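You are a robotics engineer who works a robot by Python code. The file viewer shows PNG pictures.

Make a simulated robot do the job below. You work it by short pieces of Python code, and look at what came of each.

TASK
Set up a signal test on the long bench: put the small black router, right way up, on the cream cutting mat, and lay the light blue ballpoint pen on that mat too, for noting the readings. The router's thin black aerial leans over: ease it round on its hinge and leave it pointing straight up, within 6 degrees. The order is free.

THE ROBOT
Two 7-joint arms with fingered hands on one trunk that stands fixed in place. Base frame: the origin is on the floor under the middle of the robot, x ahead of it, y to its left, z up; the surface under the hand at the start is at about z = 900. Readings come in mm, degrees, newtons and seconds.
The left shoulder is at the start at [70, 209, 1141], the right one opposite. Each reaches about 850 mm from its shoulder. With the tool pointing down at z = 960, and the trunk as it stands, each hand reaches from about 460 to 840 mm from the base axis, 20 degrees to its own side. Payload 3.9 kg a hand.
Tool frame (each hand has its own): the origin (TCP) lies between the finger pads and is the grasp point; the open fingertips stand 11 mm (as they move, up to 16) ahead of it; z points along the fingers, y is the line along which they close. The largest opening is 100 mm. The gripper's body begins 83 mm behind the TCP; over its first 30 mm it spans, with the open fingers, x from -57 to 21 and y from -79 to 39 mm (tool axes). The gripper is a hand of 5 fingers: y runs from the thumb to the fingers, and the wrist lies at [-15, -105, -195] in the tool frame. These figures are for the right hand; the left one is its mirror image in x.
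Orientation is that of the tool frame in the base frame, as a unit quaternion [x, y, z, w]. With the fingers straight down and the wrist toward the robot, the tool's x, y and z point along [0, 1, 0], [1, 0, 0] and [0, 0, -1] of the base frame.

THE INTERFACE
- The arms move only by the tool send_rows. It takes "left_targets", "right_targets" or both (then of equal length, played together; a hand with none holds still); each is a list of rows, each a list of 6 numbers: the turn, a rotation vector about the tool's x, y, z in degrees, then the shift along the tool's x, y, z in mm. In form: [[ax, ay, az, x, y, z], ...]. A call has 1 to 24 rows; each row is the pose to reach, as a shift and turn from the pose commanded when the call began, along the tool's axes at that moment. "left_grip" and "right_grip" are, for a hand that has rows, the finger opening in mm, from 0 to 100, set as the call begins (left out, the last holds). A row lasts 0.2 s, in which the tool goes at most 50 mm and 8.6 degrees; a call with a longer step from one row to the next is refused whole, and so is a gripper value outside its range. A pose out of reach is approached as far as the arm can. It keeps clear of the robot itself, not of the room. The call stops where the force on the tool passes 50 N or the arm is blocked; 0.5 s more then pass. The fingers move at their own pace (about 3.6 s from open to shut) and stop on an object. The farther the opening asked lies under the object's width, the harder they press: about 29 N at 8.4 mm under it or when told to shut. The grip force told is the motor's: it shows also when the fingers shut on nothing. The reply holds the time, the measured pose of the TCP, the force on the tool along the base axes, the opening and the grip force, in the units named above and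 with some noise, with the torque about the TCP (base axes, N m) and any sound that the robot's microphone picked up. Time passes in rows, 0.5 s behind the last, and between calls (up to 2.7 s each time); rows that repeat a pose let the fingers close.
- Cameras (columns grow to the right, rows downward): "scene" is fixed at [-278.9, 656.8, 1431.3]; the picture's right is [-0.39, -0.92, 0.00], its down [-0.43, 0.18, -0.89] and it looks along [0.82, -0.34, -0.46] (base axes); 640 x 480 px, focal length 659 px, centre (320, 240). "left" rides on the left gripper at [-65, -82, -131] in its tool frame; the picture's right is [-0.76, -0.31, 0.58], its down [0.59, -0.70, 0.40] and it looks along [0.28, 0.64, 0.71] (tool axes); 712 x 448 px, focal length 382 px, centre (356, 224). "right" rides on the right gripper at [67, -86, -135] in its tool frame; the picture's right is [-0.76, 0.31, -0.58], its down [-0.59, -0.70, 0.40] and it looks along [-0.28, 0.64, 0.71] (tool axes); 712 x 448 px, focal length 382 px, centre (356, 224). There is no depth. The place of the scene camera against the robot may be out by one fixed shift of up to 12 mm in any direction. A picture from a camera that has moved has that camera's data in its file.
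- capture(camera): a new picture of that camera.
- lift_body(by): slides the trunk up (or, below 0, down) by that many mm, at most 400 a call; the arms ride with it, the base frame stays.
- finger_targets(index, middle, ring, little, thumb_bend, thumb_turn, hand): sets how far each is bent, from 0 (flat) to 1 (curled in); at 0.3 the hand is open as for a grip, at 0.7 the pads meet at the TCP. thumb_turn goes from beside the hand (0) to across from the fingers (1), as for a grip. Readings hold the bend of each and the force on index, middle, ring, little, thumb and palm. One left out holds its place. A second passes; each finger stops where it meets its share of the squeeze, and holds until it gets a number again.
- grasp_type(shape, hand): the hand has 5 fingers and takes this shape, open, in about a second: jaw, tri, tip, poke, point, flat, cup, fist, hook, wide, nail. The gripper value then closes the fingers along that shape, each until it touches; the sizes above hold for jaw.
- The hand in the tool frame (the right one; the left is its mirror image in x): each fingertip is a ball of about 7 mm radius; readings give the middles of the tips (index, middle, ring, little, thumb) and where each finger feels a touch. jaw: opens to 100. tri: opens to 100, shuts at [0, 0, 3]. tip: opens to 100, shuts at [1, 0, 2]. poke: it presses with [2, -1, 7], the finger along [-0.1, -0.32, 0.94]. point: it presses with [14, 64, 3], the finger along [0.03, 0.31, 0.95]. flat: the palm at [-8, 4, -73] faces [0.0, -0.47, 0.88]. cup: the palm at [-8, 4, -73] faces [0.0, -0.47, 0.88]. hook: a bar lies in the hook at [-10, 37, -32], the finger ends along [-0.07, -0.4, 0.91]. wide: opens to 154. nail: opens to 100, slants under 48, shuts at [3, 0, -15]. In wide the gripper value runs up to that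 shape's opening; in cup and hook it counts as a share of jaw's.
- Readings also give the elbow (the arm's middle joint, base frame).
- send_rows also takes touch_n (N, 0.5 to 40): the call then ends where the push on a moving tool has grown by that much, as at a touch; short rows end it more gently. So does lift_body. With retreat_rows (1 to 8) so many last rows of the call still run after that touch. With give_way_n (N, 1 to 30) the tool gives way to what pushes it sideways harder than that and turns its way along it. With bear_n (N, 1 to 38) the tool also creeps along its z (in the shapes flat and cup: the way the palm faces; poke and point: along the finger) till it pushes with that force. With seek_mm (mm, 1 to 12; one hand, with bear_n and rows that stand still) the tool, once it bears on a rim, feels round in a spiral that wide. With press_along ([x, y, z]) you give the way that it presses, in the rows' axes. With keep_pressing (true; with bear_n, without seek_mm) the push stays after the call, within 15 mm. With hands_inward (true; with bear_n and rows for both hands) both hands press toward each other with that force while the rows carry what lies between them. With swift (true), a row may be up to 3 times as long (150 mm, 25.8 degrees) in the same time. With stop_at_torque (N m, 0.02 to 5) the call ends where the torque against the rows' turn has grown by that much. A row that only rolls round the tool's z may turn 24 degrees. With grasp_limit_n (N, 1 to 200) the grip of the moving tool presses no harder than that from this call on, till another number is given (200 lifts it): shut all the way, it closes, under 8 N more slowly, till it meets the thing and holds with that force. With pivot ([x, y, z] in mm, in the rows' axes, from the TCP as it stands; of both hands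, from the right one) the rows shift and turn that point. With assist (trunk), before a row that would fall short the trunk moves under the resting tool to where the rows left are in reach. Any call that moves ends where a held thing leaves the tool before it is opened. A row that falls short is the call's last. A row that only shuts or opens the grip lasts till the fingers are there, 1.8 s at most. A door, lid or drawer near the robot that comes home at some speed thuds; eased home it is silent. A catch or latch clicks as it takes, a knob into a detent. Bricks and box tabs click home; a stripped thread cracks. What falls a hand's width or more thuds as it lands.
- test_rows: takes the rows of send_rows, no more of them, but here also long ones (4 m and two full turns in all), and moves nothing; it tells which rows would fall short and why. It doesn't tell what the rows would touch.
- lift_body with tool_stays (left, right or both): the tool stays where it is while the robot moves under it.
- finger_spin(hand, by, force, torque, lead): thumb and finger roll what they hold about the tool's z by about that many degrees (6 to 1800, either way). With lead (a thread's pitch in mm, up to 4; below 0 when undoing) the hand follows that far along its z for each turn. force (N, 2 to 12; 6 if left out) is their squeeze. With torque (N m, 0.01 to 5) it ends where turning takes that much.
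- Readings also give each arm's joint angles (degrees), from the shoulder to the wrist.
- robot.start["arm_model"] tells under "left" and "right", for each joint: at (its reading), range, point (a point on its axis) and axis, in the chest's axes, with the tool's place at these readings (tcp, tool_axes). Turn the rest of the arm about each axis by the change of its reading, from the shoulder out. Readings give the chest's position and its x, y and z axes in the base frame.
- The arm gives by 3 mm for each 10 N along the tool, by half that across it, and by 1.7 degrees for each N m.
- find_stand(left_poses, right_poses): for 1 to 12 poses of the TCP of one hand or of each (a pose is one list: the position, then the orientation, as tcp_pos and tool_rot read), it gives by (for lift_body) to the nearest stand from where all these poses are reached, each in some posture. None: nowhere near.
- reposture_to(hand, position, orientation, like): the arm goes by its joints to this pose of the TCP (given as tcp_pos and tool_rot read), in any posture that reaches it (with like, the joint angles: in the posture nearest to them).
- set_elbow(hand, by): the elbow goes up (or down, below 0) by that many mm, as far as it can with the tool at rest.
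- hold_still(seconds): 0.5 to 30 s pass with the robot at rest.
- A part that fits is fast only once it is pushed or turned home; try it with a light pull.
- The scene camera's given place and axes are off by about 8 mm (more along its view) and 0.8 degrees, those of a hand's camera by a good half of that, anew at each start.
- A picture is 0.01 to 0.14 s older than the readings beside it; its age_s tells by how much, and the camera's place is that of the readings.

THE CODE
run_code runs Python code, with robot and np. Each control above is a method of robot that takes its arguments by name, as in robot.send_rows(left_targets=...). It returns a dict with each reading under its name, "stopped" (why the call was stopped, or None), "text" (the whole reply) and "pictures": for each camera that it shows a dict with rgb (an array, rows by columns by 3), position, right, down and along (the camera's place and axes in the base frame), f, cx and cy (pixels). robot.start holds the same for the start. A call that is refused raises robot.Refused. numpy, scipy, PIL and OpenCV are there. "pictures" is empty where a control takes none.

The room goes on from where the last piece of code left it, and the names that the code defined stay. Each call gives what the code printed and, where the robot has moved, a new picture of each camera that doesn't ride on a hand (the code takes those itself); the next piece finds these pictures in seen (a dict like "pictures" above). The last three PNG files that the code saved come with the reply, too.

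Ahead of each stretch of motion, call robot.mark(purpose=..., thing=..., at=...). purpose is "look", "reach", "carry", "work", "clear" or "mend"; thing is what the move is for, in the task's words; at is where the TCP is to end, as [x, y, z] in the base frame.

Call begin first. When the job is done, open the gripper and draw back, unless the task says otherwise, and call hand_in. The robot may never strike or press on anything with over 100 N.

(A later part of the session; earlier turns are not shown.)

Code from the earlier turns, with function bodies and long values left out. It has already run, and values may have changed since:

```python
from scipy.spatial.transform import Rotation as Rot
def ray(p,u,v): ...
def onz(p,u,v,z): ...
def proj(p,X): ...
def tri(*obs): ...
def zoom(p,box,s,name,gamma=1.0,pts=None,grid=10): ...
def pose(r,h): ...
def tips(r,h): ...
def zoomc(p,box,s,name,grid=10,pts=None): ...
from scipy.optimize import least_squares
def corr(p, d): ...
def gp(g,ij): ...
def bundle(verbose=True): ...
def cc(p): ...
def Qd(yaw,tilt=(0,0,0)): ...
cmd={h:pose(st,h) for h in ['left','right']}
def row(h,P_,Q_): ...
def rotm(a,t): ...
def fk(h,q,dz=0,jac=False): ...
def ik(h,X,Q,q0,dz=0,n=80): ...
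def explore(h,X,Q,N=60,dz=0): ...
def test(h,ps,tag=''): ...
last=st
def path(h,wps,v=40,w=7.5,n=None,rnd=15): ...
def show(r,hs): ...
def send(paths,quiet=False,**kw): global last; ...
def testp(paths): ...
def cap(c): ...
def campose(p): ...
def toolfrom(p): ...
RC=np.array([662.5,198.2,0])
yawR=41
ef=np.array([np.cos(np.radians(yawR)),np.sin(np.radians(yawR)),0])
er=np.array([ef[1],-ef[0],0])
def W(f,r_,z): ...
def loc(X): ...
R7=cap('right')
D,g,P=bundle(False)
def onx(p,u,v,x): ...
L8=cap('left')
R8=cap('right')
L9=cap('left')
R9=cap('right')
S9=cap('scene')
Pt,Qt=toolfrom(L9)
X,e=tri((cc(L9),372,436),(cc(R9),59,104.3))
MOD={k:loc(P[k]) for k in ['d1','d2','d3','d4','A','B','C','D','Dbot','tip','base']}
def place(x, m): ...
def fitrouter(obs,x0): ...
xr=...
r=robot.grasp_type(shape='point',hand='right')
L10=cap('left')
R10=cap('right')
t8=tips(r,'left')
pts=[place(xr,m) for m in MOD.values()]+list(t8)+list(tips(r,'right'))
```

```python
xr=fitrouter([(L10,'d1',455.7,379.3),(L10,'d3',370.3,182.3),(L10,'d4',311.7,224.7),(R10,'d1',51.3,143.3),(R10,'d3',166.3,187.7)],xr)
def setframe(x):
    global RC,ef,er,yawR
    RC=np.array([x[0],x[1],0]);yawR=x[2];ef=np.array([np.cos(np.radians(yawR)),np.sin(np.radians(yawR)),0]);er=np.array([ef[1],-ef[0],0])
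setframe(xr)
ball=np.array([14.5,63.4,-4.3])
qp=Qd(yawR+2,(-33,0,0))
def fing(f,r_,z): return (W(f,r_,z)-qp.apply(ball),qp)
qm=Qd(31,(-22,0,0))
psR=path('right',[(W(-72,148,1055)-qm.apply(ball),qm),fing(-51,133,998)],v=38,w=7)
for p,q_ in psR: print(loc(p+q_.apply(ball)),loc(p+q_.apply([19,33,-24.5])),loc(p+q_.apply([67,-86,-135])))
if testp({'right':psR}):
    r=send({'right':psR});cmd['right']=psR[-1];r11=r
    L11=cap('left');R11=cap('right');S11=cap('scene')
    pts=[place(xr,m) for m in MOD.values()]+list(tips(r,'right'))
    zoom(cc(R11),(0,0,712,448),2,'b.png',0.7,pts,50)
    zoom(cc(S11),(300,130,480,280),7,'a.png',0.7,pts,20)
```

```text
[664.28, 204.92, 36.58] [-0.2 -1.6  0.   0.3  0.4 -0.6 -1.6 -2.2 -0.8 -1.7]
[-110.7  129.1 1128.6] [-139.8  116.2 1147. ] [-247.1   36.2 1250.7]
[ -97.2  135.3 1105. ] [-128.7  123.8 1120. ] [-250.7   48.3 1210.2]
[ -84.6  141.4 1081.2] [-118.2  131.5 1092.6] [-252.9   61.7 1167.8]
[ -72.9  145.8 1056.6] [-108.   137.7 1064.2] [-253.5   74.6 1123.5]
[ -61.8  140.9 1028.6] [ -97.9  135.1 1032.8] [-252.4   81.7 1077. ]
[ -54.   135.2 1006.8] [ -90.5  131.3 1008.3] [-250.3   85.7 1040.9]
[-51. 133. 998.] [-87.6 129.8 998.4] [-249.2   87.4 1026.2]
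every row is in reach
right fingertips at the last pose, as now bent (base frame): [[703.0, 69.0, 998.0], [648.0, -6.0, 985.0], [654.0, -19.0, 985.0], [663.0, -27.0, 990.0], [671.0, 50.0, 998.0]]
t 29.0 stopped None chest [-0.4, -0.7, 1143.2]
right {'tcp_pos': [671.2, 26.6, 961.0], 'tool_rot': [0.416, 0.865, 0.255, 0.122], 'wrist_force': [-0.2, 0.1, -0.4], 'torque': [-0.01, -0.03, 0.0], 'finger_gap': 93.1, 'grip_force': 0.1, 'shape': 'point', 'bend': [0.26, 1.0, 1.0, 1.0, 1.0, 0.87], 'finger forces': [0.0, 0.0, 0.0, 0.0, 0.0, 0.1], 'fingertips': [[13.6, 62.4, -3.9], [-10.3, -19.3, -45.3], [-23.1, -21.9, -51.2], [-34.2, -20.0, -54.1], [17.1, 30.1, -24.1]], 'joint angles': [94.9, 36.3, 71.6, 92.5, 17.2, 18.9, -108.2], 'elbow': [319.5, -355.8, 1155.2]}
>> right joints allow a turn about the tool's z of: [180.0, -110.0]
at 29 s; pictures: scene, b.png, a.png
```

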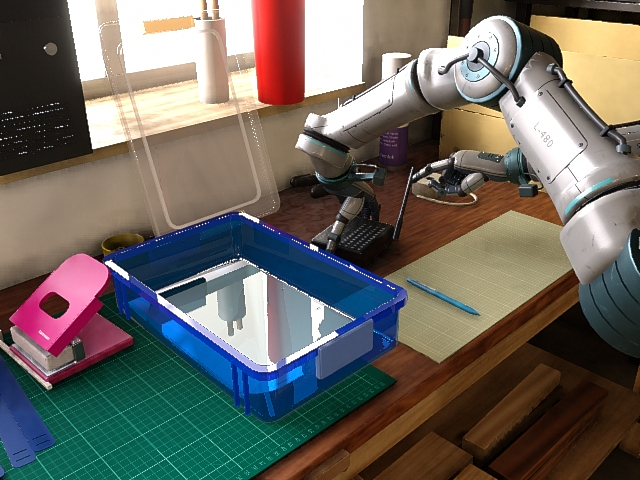

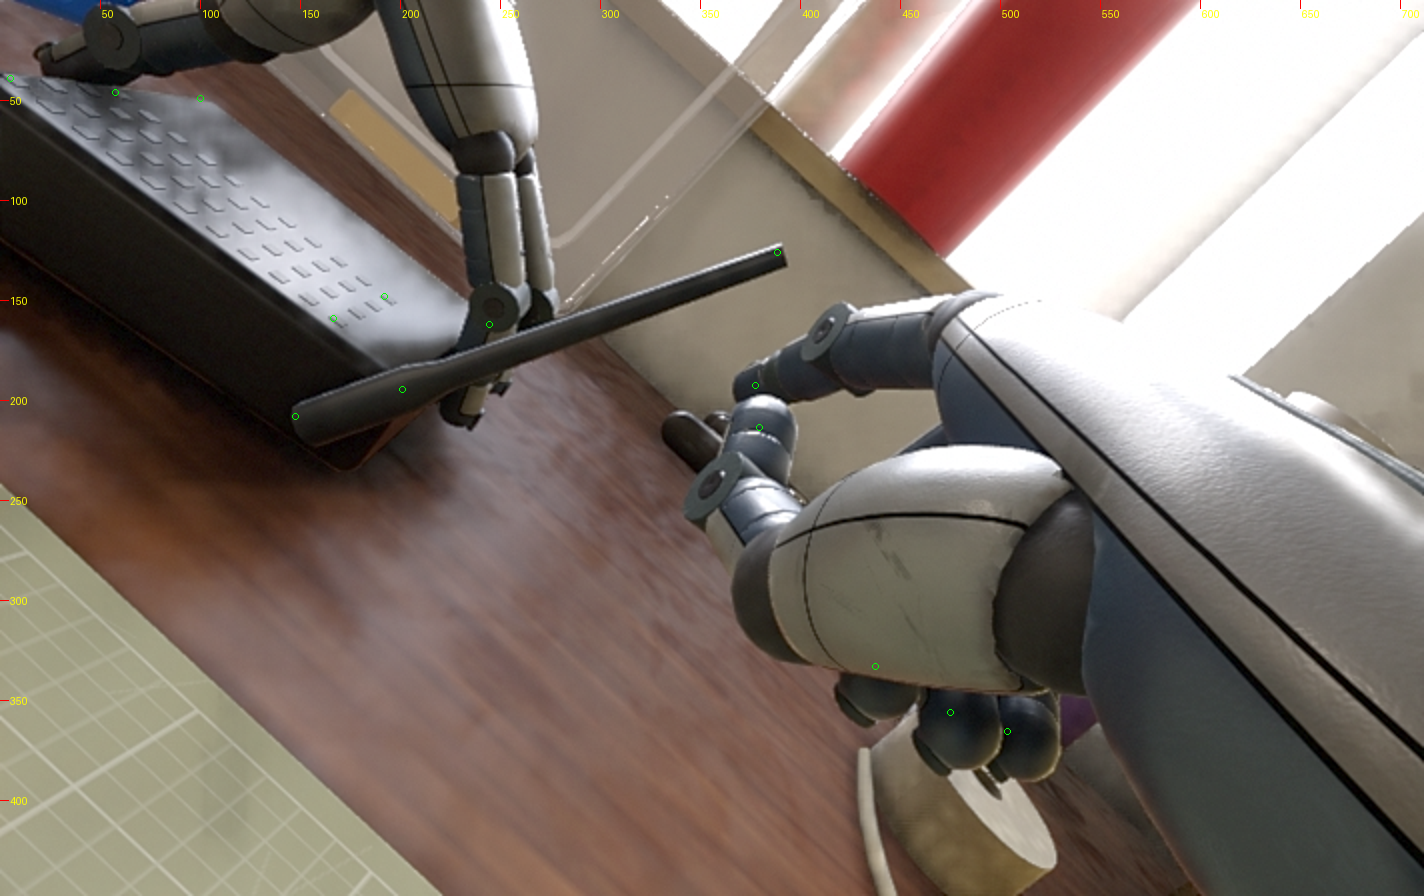

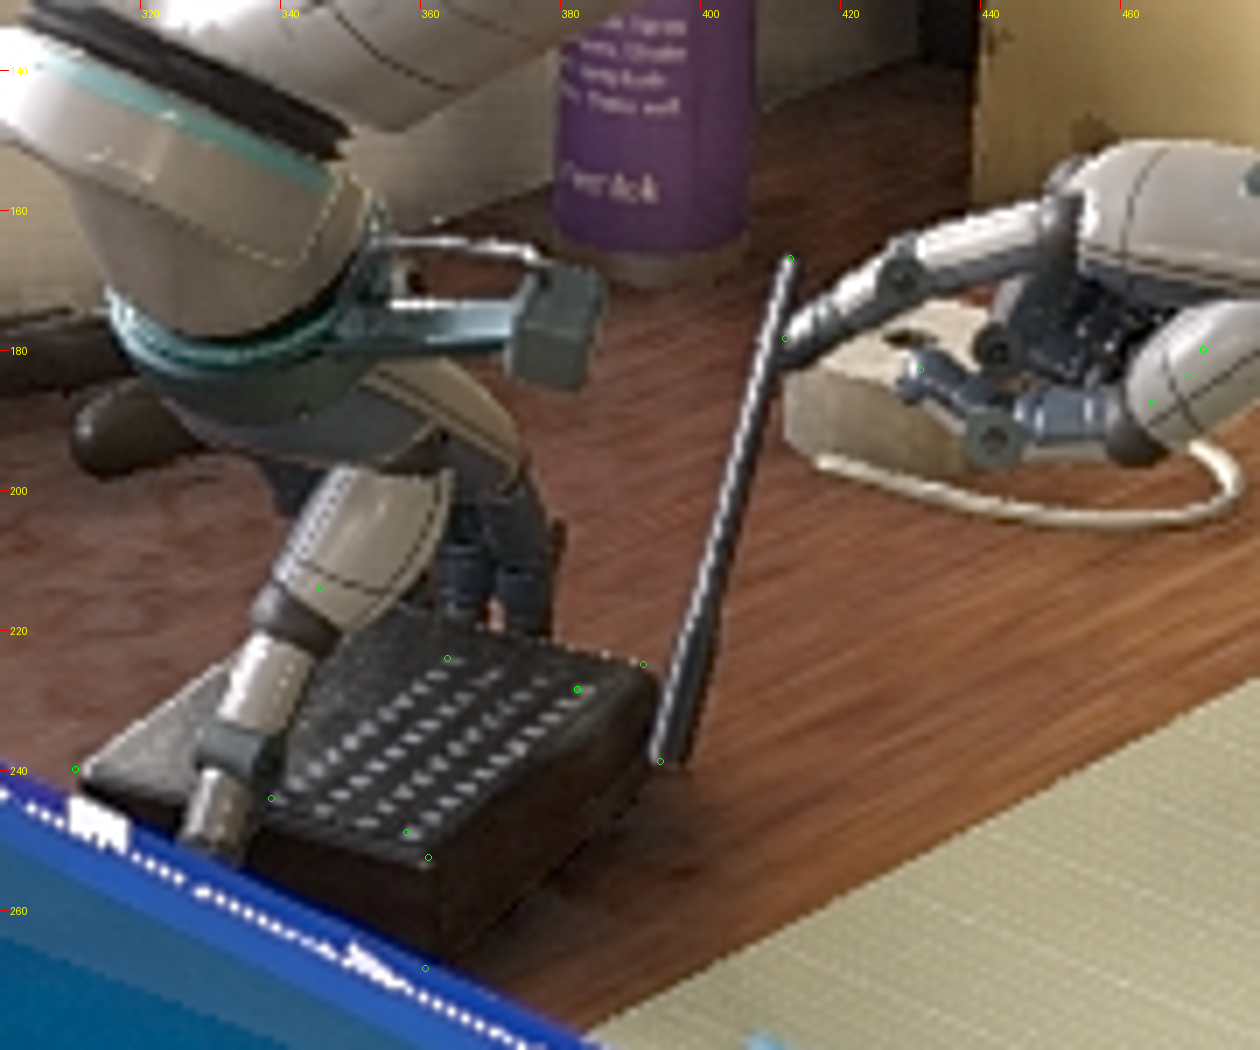

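```python
T,e=tri((cc(R11),392,127.5),(cc(S11),412.8,166.7));print(loc(T),e)
B,e=tri((cc(R11),151.5,213),(cc(S11),395.5,238.8),(cc(L11),413.7,164));print(loc(B),e)
b=loc(B);print('lean',np.degrees(np.arctan2(*(loc(T)-b)[1:])))
ball=np.array([13.9,62.7,-4.])
def arc(th,l=108):
    t=np.radians(th);return fing(b[0]+11,b[1]+l*np.sin(t)+10.5*np.cos(t),b[2]+l*np.cos(t)-10.5*np.sin(t)-9)
psP=[arc(t) for t in np.r_[40.5,38,35.5,np.linspace(33,1,16)]]
print(loc(psP[0][0]+qp.apply(ball)),loc(psP[-1][0]+qp.apply(ball)))
if testp({'right':psP}):
    robot.mark(purpose='work',thing="router's thin black aerial",at=[float(x) for x in psP[-1][0]])
    r=send({'right':psP},touch_n=5);show(r,['left']);r12=r
    L12=cap('left');R12=cap('right');S12=cap('scene')
    pts=[place(xr,MOD[k]) for k in ['d1','d3','d4']]+[B+[0,0,z] for z in (0,33,66,99,131)]+[tips(r,'right')[0]]
    zoom(cc(R12),(0,0,712,448),2,'b.png',0.7,pts,50)
    zoom(cc(L12),(0,0,712,448),2,'c.png',0.7,pts,50)
    zoom(cc(S12),(300,130,480,280),7,'a.png',0.7,pts,20)
```

```text
[ -58.5  113.1 1028.3] [0.3922530438802065, 0.3922530438800472]
[-59.5  46.6 914.3] [0.48757291650814166, 1.2372809531039037, 1.4417806334630787]
lean 30.25190835706833
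[-48.5 124.8 980.6] [ -48.5   59.  1013.1]
every row is in reach
right fingertips at the last pose, as now bent (base frame): [[659.0, 129.0, 1013.0], [604.0, 54.0, 1003.0], [607.0, 41.0, 1007.0], [614.0, 32.0, 1010.0], [627.0, 109.0, 1012.0]]
t 33.7 stopped None chest [-0.5, -0.6, 1142.9]
right {'tcp_pos': [629.5, 87.2, 976.2], 'tool_rot': [0.416, 0.864, 0.255, 0.123], 'wrist_force': [-0.1, 0.3, 0.8], 'torque': [-0.02, 0.01, -0.03], 'finger_gap': 93.1, 'grip_force': 0.1, 'shape': 'point', 'bend': [0.26, 1.0, 1.0, 1.0, 1.0, 0.87], 'finger forces': [0.2, 0.1, 0.1, 0.0, 0.0, 0.1], 'fingertips': [[13.6, 62.4, -3.9], [-10.3, -19.3, -45.3], [-23.1, -21.9, -51.2], [-34.2, -20.0, -54.1], [17.1, 30.1, -24.1]], 'joint angles': [94.8, 31.5, 74.9, 98.9, 12.7, 31.9, -108.6], 'elbow': [329.1, -336.6, 1157.8]}
>> right joints allow a turn about the tool's z of: [360.0, -250.0]
t 33.7 stopped None chest [-0.5, -0.6, 1142.9]
left {'tcp_pos': [658.3, 201.2, 919.3], 'tool_rot': [0.936, 0.349, -0.015, -0.045], 'wrist_force': [-0.8, -0.2, 5.6], 'torque': [-0.14, -0.22, -0.11], 'finger_gap': 130.5, 'grip_force': 6.2, 'shape': 'fingers', 'bend': [0.2, 0.22, 0.18, 0.19, 0.01, 1.0], 'finger forces': [3.2, 1.8, 0.4, 1.5, 5.3, 0.0], 'fingertips': [[-5.6, 71.7, -11.0], [11.3, 70.9, -5.5], [29.2, 74.9, -13.4], [44.2, 62.8, -28.2], [16.2, -71.3, -5.3]], 'touch': [[-7.3, 61.6, -23.7], [12.2, 63.1, -21.8], [30.9, 64.3, -22.6], [44.0, 62.8, -23.3], [15.3, -61.5, -11.1]], 'joint angles': [122.9, -6.7, -20.9, 69.4, 79.3, -61.6, -74.5], 'elbow': [323.8, 184.8, 1276.2]}
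>> right joints allow a turn about the tool's z of: [360.0, -250.0]
at 34 s; pictures: scene, b.png, c.png, a.png
```

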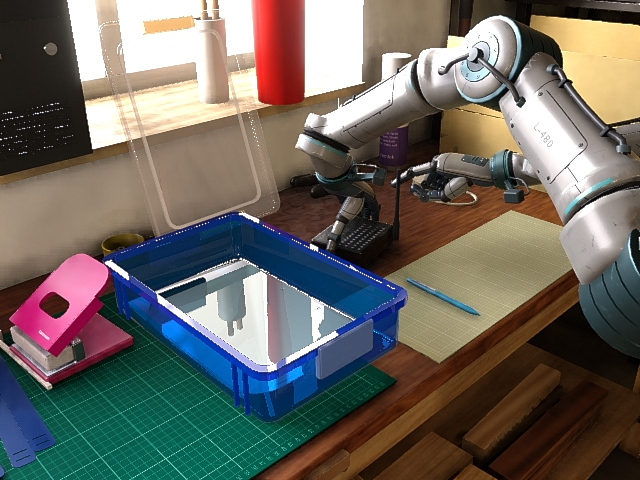

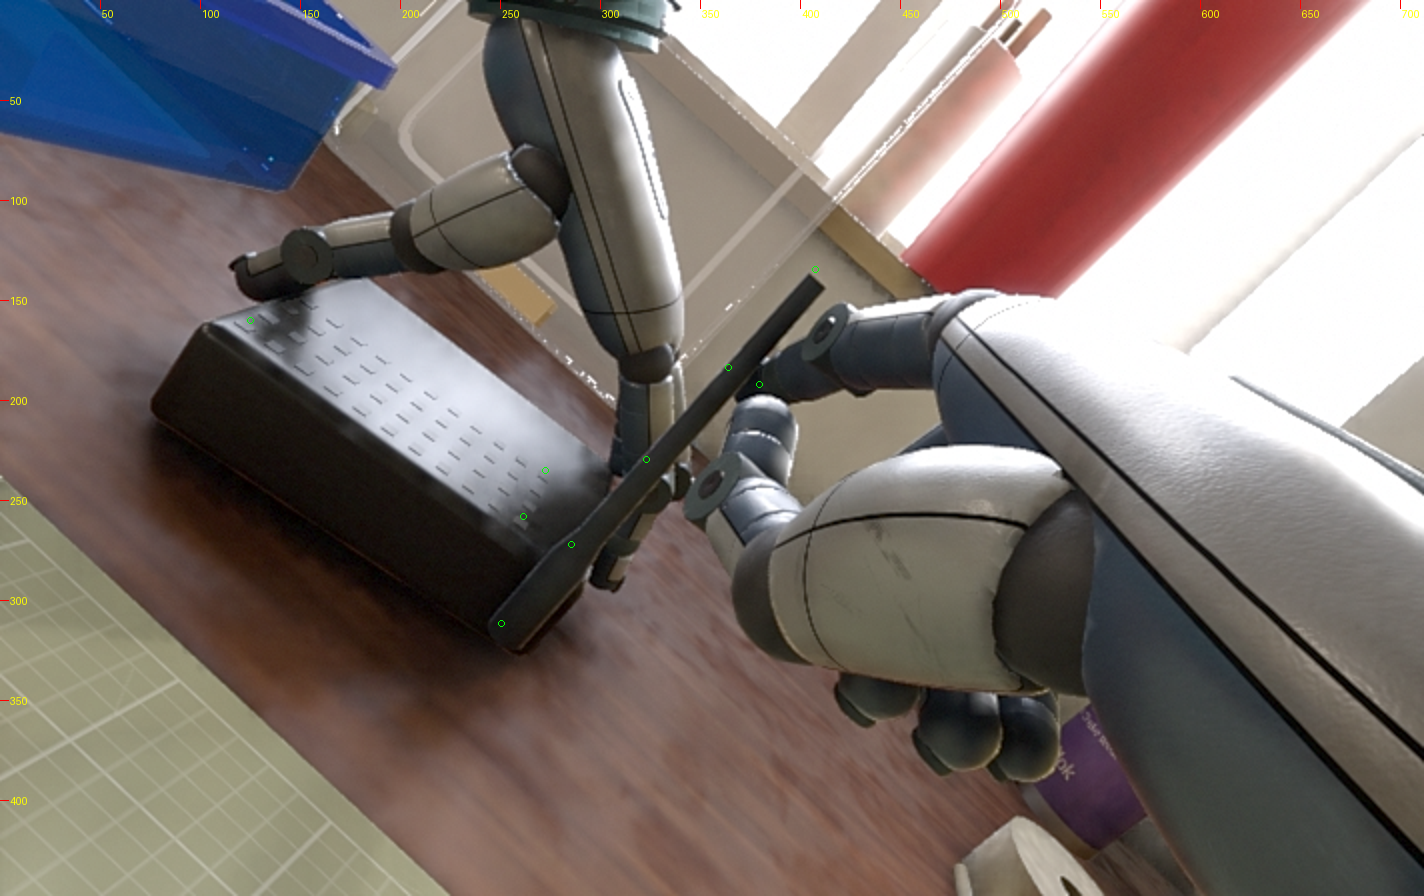

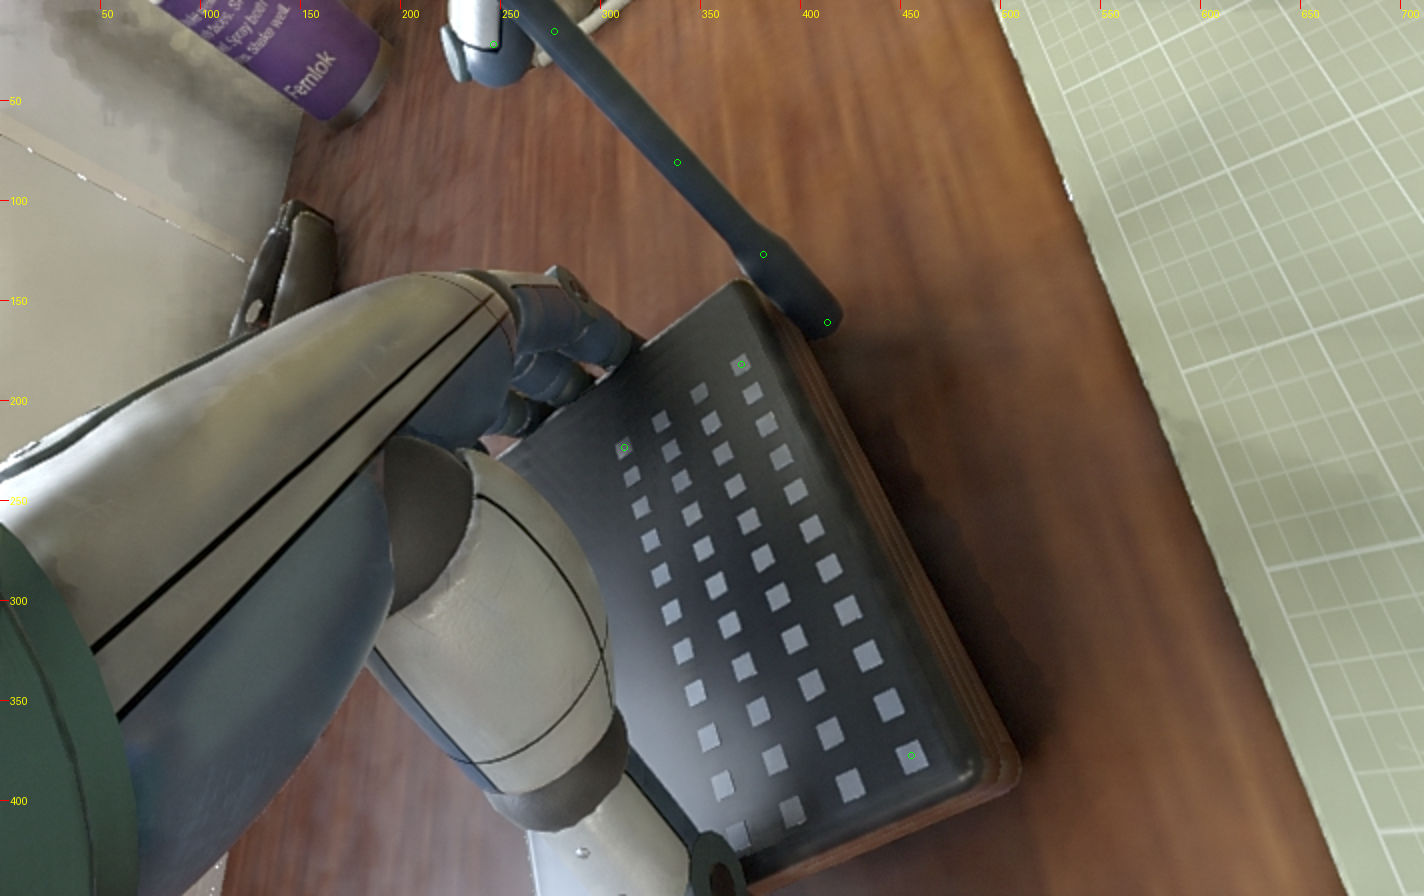

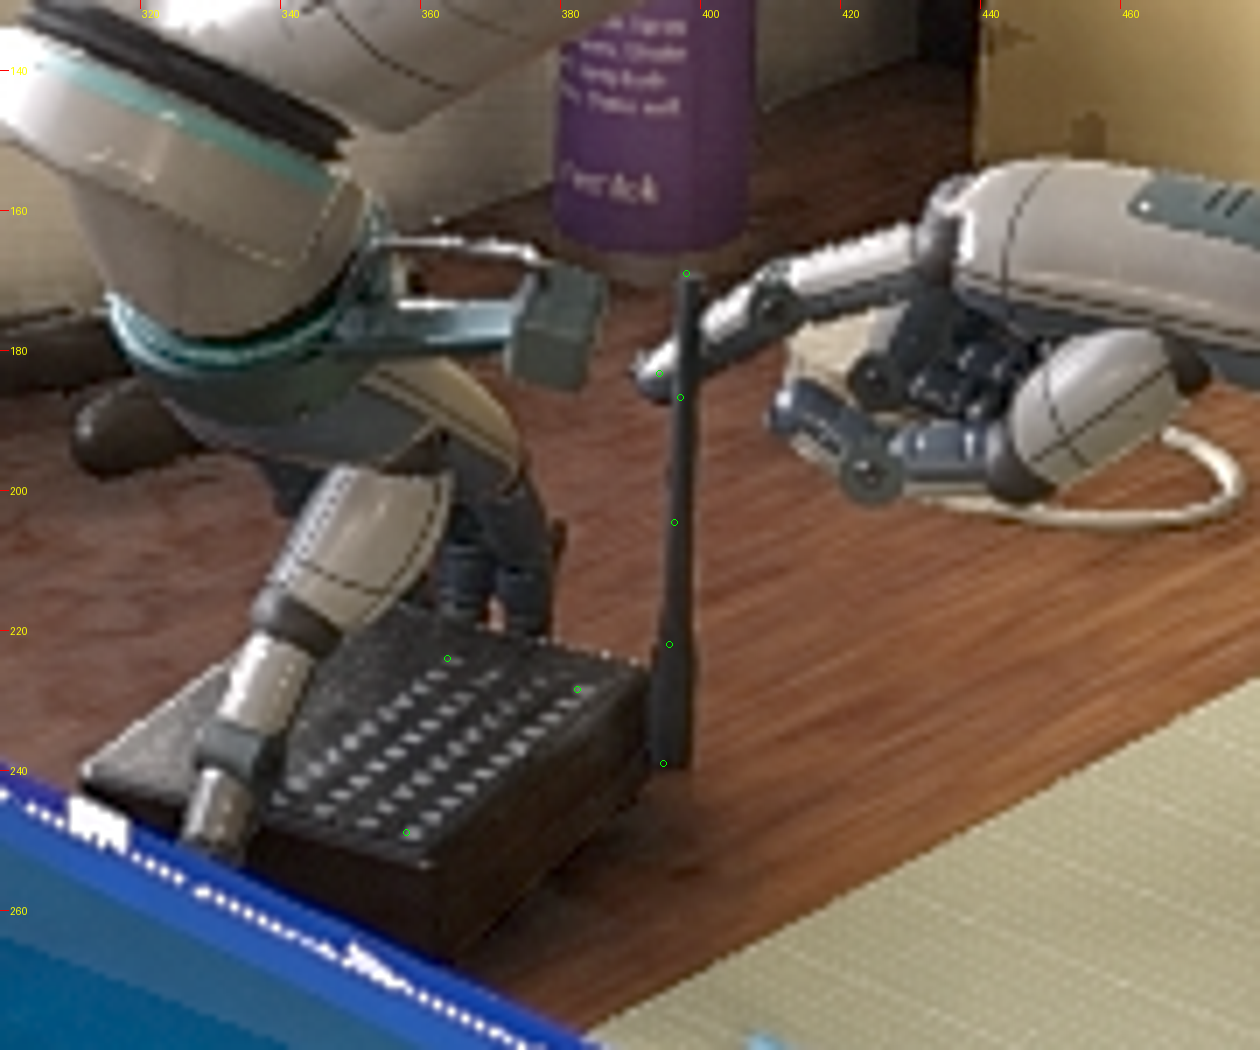

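```python
T,e=tri((cc(R12),408,140.3),(cc(S12),398.7,169.3));B2,e2=tri((cc(R12),251,318.5),(cc(S12),395.7,239.6));d=loc(T)-loc(B2)
print(loc(T),loc(B2),e,e2,'lean f,r',np.degrees(np.arctan2(d[:2],d[2])))
pk=np.array([610,-60,1120.]);qk=Qd(24,(-10,0,0))
psR=path('right',[fing(-52,105,1022),(pk,qk)],v=36,w=7)
for p,q_ in psR: print(loc(p+q_.apply(ball)),loc(p+q_.apply([67,-86,-135])))
if testp({'right':psR}):
    robot.mark(purpose='clear',thing="router's thin black aerial",at=list(map(float,pk)))
    r=send({'right':psR});cmd['right']=psR[-1]
    L13=cap('left');R13=cap('right');S13=cap('scene')
    pts=[place(xr,MOD[k]) for k in ['d1','d3','d4']]+[B2+[0,0,z] for z in (0,33,66,99,132)]
    zoom(cc(R13),(0,0,400,300),3,'b.png',0.7,pts,50)
    zoom(cc(L13),(0,0,712,448),2,'c.png',0.7,pts,50)
```

```text
[ -59.8   48.6 1043.8] [-60.2  49.4 911.7] [0.3503867029944505, 0.35038670299459485] [0.4827141715060476, 0.4827141715057455] lean f,r [ 0.2 -0.3]
[ -50.    77.3 1016.8] [-247.8   31.1 1045.6]
[ -56.4  105.2 1027.9] [-253.4   57.4 1059.4]
[ -70.4  121.6 1047.9] [-261.9   64.7 1094.8]
[ -86.6  136.  1069.7] [-270.9   70.4 1131.4]
[-103.2  150.4 1091.2] [-278.9   76.7 1167.3]
[-120.3  164.9 1112.6] [-286.    83.5 1202.3]
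[-133.5  175.8 1128.5] [-290.7   89.1 1227.9]
[-138.8  180.1 1134.8] [-292.4   91.5 1238. ]
every row is in reach
right fingertips at the last pose, as now bent (base frame): [[659.0, -22.0, 1135.0], [590.0, -79.0, 1161.0], [591.0, -92.0, 1167.0], [597.0, -102.0, 1170.0], [626.0, -32.0, 1149.0]]
t 35.8 stopped None chest [-0.7, -0.2, 1141.7]
right {'tcp_pos': [609.0, -59.9, 1120.2], 'tool_rot': [0.543, 0.835, 0.074, 0.048], 'wrist_force': [0.0, 0.4, 1.3], 'torque': [0.01, -0.02, 0.0], 'finger_gap': 93.1, 'grip_force': 0.1, 'shape': 'point', 'bend': [0.26, 1.0, 1.0, 1.0, 1.0, 0.87], 'finger forces': [0.0, 0.1, 0.1, 0.0, 0.0, 0.0], 'fingertips': [[13.6, 62.4, -3.9], [-10.3, -19.3, -45.3], [-23.1, -21.9, -51.2], [-34.2, -20.0, -54.1], [17.1, 30.1, -24.1]], 'joint angles': [136.1, 37.8, 57.3, 98.6, 84.7, 51.1, -156.4], 'elbow': [249.8, -365.8, 1307.1]}
>> right joints allow a turn about the tool's z of: [140.0, 0.0]
at 36 s; pictures: scene, b.png, c.png
```

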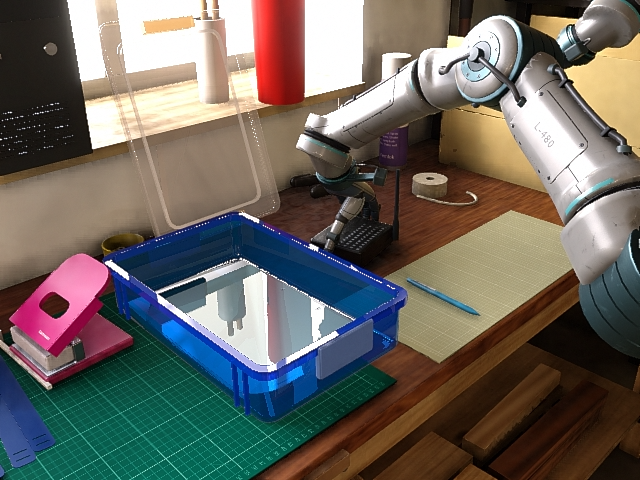

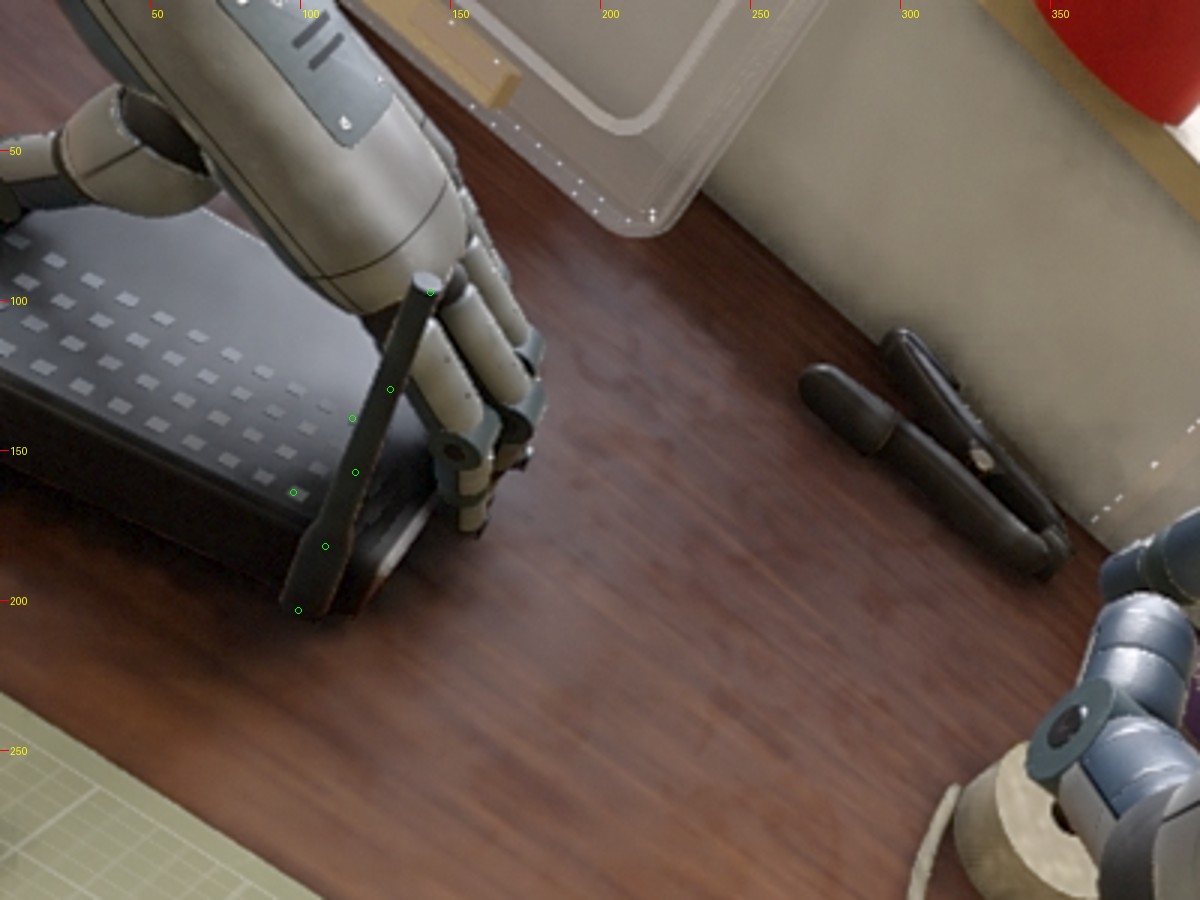

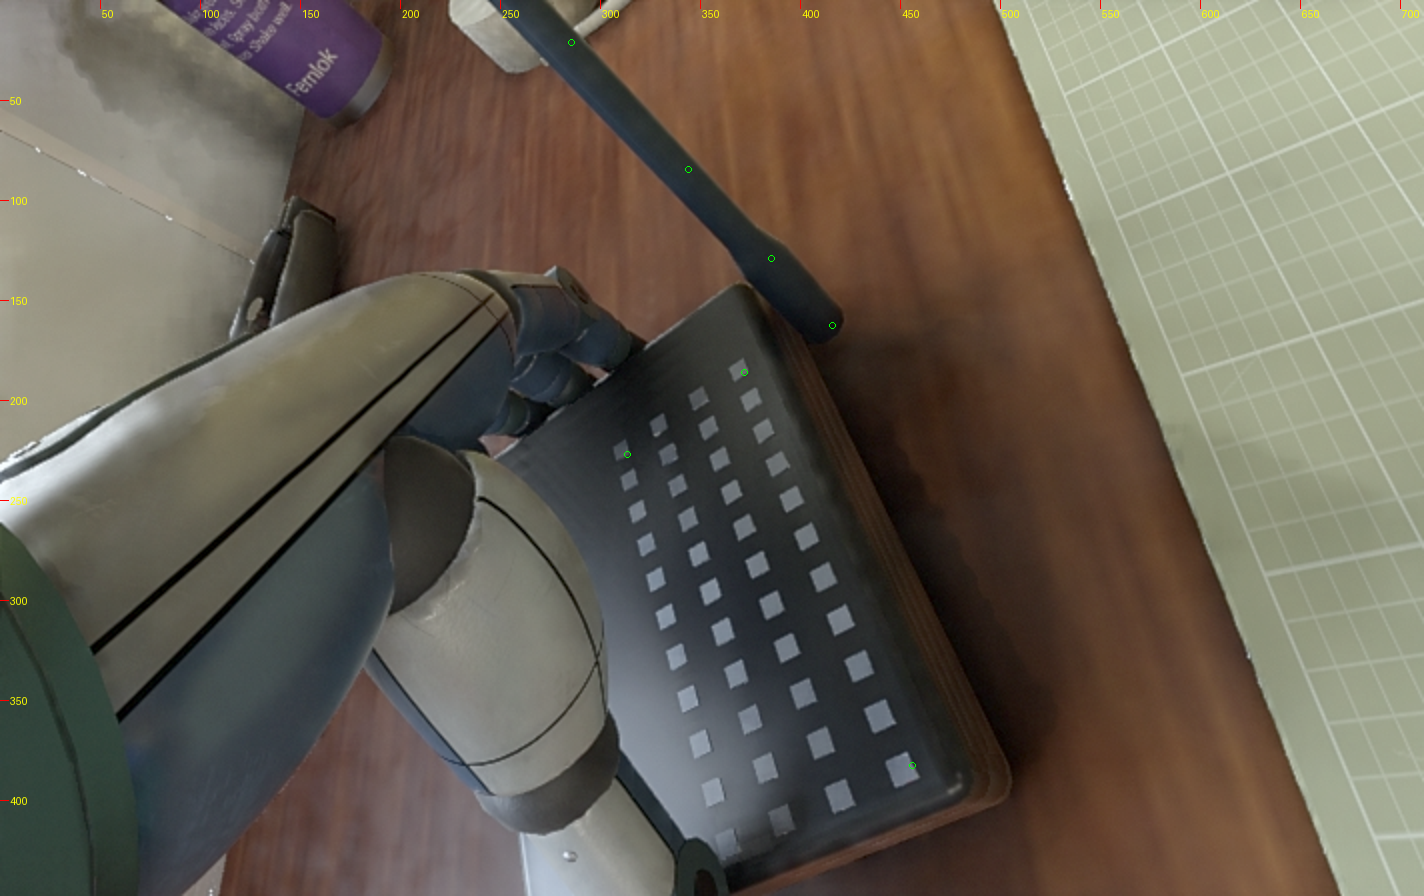

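```python
show(last,['left'])
Pt,Qt=toolfrom(L8)
X,e=tri((cc(L8),389,412),(cc(R7),63,116));print('IP wide contact',Qt.inv().apply(X-Pt),e)
xr2=fitrouter([(L13,'d1',451.3,385),(L13,'d3',369,184.7),(L13,'d4',310.3,225.3),(R13,'d3',99,164.3)],xr)
Pt,Qt=toolfrom(L13);print(Pt,cmd['left'][0])
zoom(cc(R12),(90,50,350,310),5,'a.png',0.5,list(tips(r12,'left'))+[pose(r12,'left')[0]+pose(r12,'left')[1].apply(t) for t in r12['left_touch']],20)
```

```text
t 35.8 stopped None chest [-0.7, -0.2, 1141.7]
left {'tcp_pos': [657.9, 200.8, 919.3], 'tool_rot': [0.935, 0.352, -0.015, -0.044], 'wrist_force': [-1.0, -1.8, 3.7], 'torque': [-0.1, -0.26, 0.03], 'finger_gap': 130.0, 'grip_force': 5.9, 'shape': 'fingers', 'bend': [0.2, 0.22, 0.18, 0.19, 0.0, 1.0], 'finger forces': [2.7, 1.7, 0.7, 1.6, 4.9, 0.0], 'fingertips': [[-5.6, 71.7, -11.0], [11.3, 70.9, -5.5], [29.2, 74.9, -13.4], [44.2, 62.8, -28.2], [20.2, -70.8, -5.0]], 'touch': [[-6.5, 59.6, -23.5], [11.5, 61.9, -21.8], [30.5, 63.9, -23.7], [43.9, 63.3, -22.5], [18.9, -62.3, -11.3]], 'joint angles': [123.0, -6.7, -20.9, 69.6, 79.4, -61.4, -74.4], 'elbow': [327.0, 186.8, 1275.0]}
>> right joints allow a turn about the tool's z of: [140.0, 0.0]
IP wide contact [ -7.2 -59.9 -23.2] [0.5635624353265437, 0.5635624353262774]
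[666.01, 204.83, 35.83] [-1.  -1.5  1.1  1.6  1.5  1.   0.1 -0.5]
[657.  201.4 920.5] [659.5 201.6 916.5]
at 36 s; pictures: a.png
```

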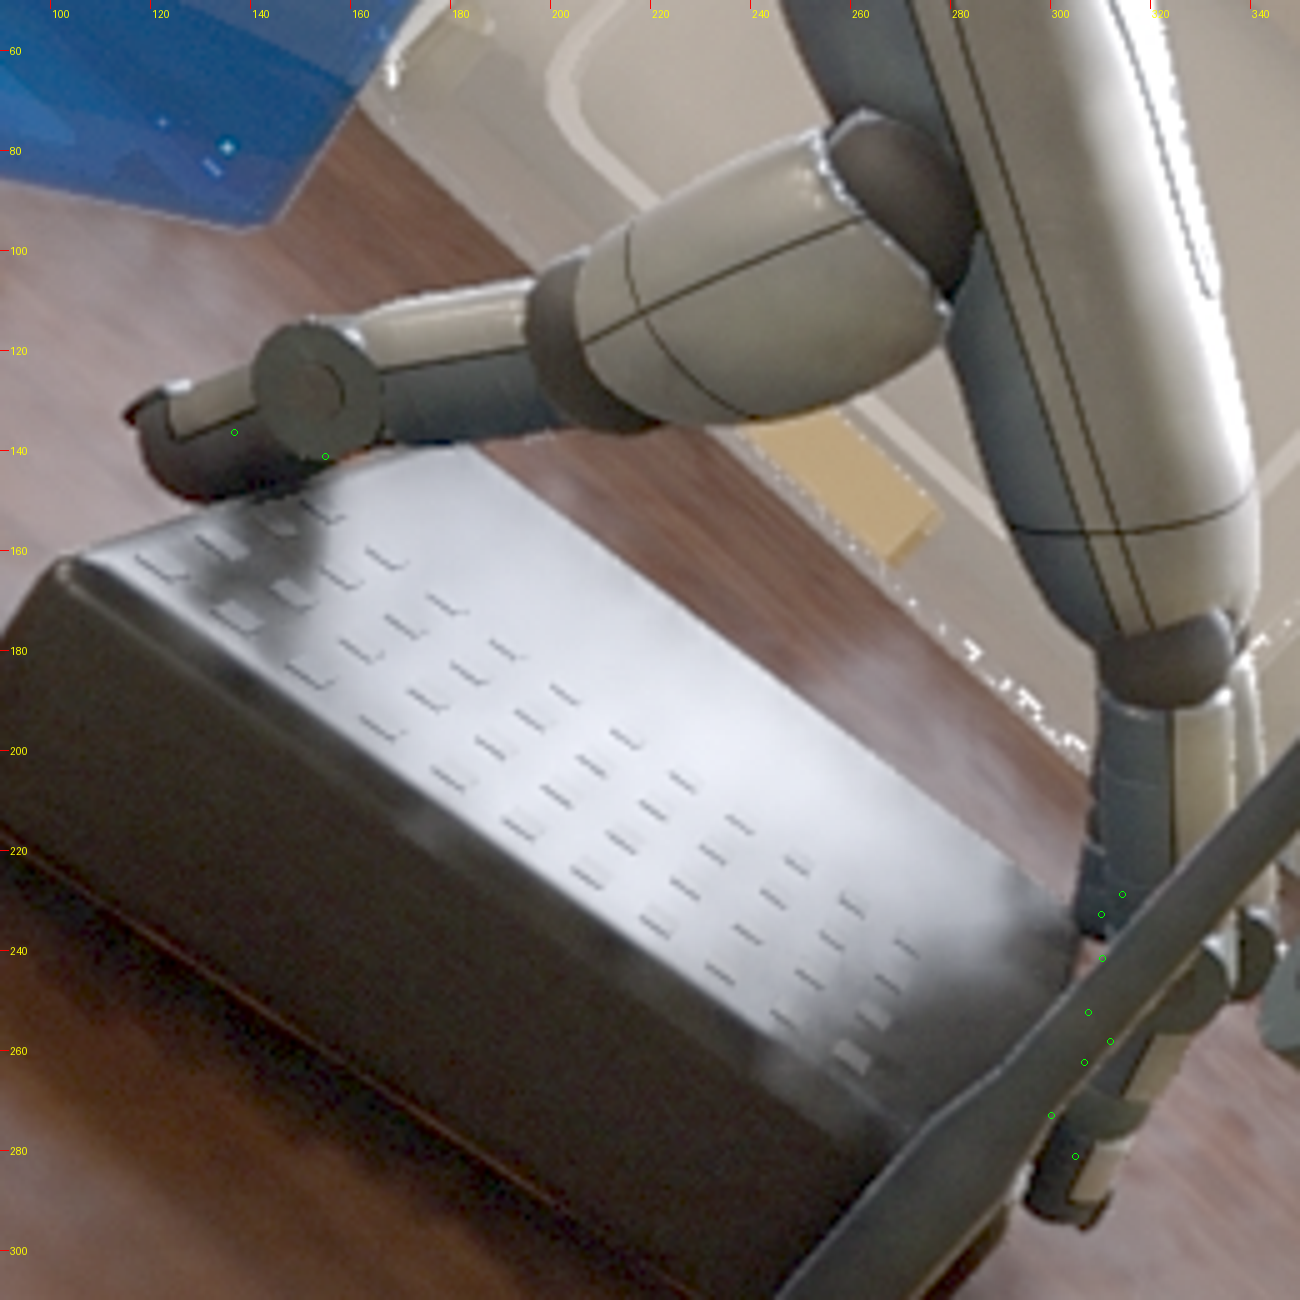

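```python
xr=np.array([665.5,204.9,35.9]);setframe(xr)
qL=Qd(yawR-90,(8.5,0,0));pG=W(-6,-7.5,916.5)
print(loc(cmd['left'][0]),pG)
robot.mark(purpose='mend',thing='small black router',at=list(map(float,pG)))
ps=[cmd['left']]*2+path('left',[(pG,qL)],n=4)
r=send({'left':ps},left_grip=154,grasp_limit_n=20);print([loc(x) for x in tips(r,'left')])
L14=cap('left');R14=cap('right');S14=cap('scene')
pts=[place(xr,MOD[k]) for k in ['d1','d3','d4']]+list(tips(r,'left'))
zoom(cc(R14),(0,0,400,300),3,'b.png',0.7,pts,50)
zoom(cc(L14),(200,100,600,448),3,'c.png',0.7,pts,50)
```

```text
[ -6.8  -0.8 916.5] [656.2 207.5 916.5]
t 38.2 stopped None chest [0.1, -1.1, 1142.2]
left {'tcp_pos': [656.1, 208.1, 916.1], 'tool_rot': [0.949, 0.308, -0.023, -0.071], 'wrist_force': [0.9, -0.5, 0.3], 'torque': [0.02, 0.01, 0.03], 'finger_gap': 152.2, 'grip_force': 0.1, 'shape': 'wide', 'bend': [0.1, 0.13, 0.1, 0.0, 0.0, 1.0], 'finger forces': [0.1, 0.0, 0.1, 0.0, 0.1, 0.1], 'fingertips': [[-5.9, 82.7, -20.2], [11.6, 84.5, -17.3], [27.8, 83.5, -20.4], [47.0, 76.7, -43.4], [0.5, -85.1, -14.2]], 'joint angles': [121.0, -6.1, -21.5, 65.3, 76.1, -66.3, -72.9], 'elbow': [328.5, 189.3, 1267.4]}
>> left joints allow a turn about the tool's z of: [30.0, -30.0]
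[array([-11.5,  76.7, 923.8]), array([  6. ,  78. , 920.6]), array([ 22.2,  77.5, 923.9]), array([ 41.3,  74.1, 947.6]), array([ -5.3, -90.1, 942.8])]
at 38 s; pictures: scene, b.png, c.png
```

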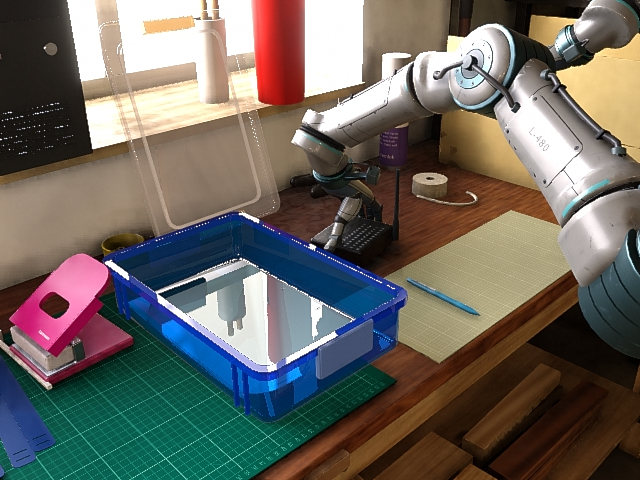

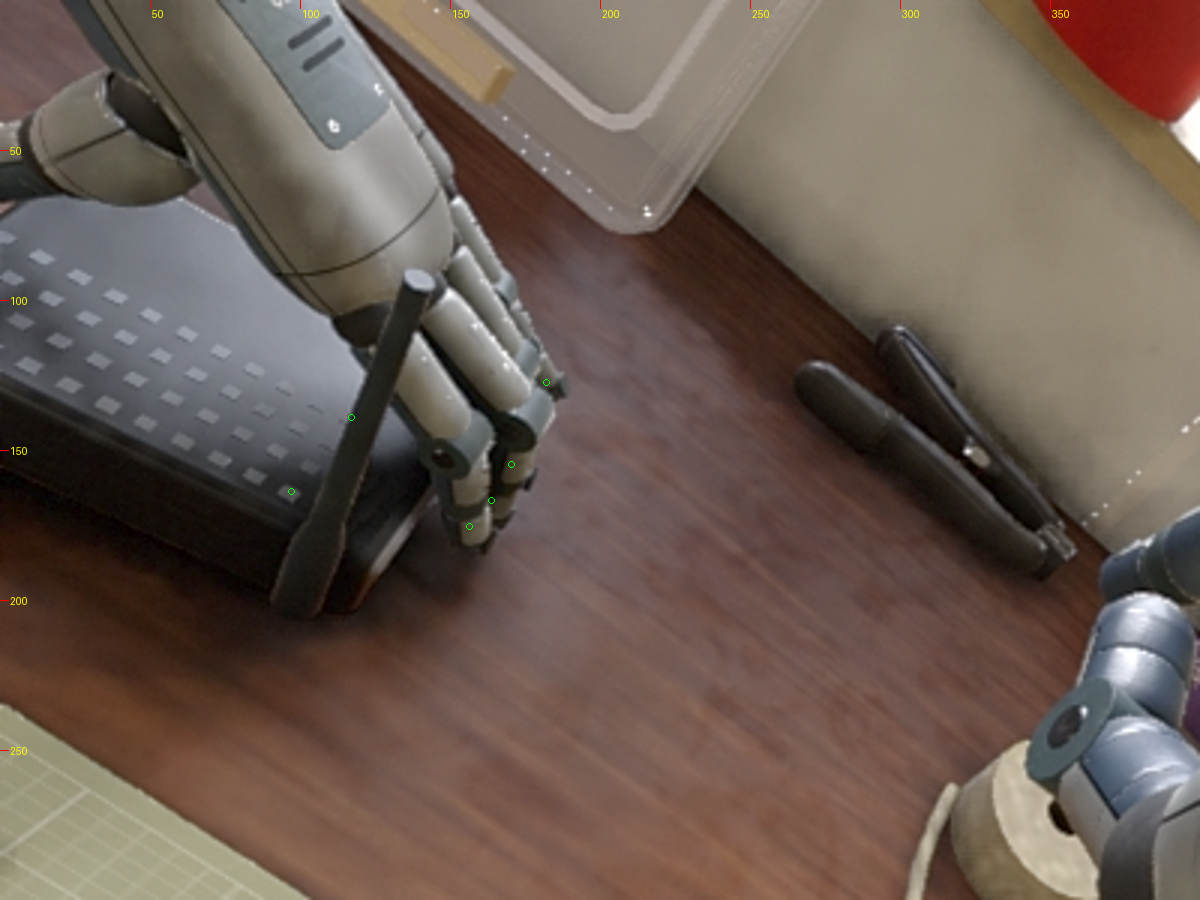

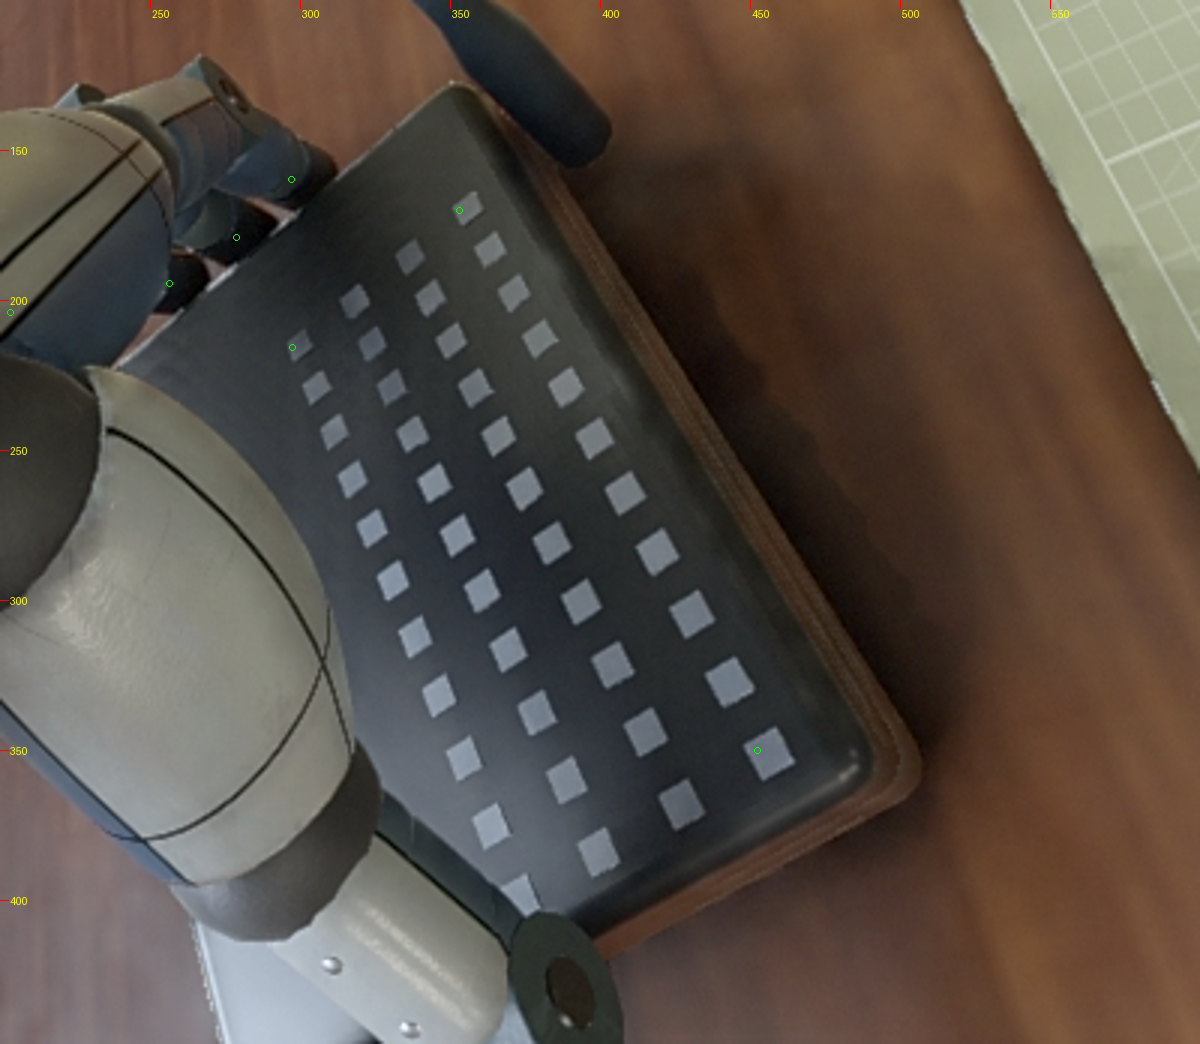

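```python
r=robot.finger_targets(thumb_bend=0.55,hand='left');last=r;show(r,['left']);print([loc(x) for x in tips(r,'left')])
L15=cap('left');R15=cap('right');S15=cap('scene')
pts=[place(xr,MOD[k]) for k in ['d1','d3','d4']]+list(tips(r,'left'))
zoom(cc(S15),(290,150,430,280),7,'b.png',0.6,pts,20)
zoom(cc(L15),(200,100,600,448),3,'c.png',0.7,pts,50)
```

```text
t 39.5 stopped None chest [-2.0, -0.2, 1142.8]
left {'tcp_pos': [654.5, 208.1, 919.7], 'tool_rot': [0.947, 0.311, -0.022, -0.072], 'wrist_force': [-4.0, 2.2, 5.1], 'mean force': [-1.96, 0.87, 1.62], 'torque': [0.19, 0.01, 0.19], 'finger_gap': 134.6, 'grip_force': 8.5, 'shape': 'fingers', 'bend': [0.09, 0.12, 0.07, 0.0, 0.07, 1.0], 'finger forces': [2.0, 1.2, 2.8, 0.0, 11.0, 0.0], 'fingertips': [[-7.6, 83.1, -22.1], [11.0, 84.8, -16.9], [28.2, 86.8, -22.2], [47.0, 76.7, -43.4], [19.4, -61.4, -2.2]], 'touch': [[-7.2, 74.4, -28.8], [12.4, 74.5, -28.8], [28.6, 76.1, -28.6], None, [17.3, -48.6, -9.9]], 'joint angles': [121.3, -6.4, -21.7, 65.7, 76.1, -66.1, -72.7], 'elbow': [331.8, 185.3, 1269.5]}
[array([-14. ,  76.5, 929. ]), array([  4.6,  77.2, 923.7]), array([ 21.8,  79.9, 928.7]), array([ 40.5,  72.9, 951.2]), array([ 11.9, -69.6, 931.2])]
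at 39 s; pictures: scene, b.png, c.png
```

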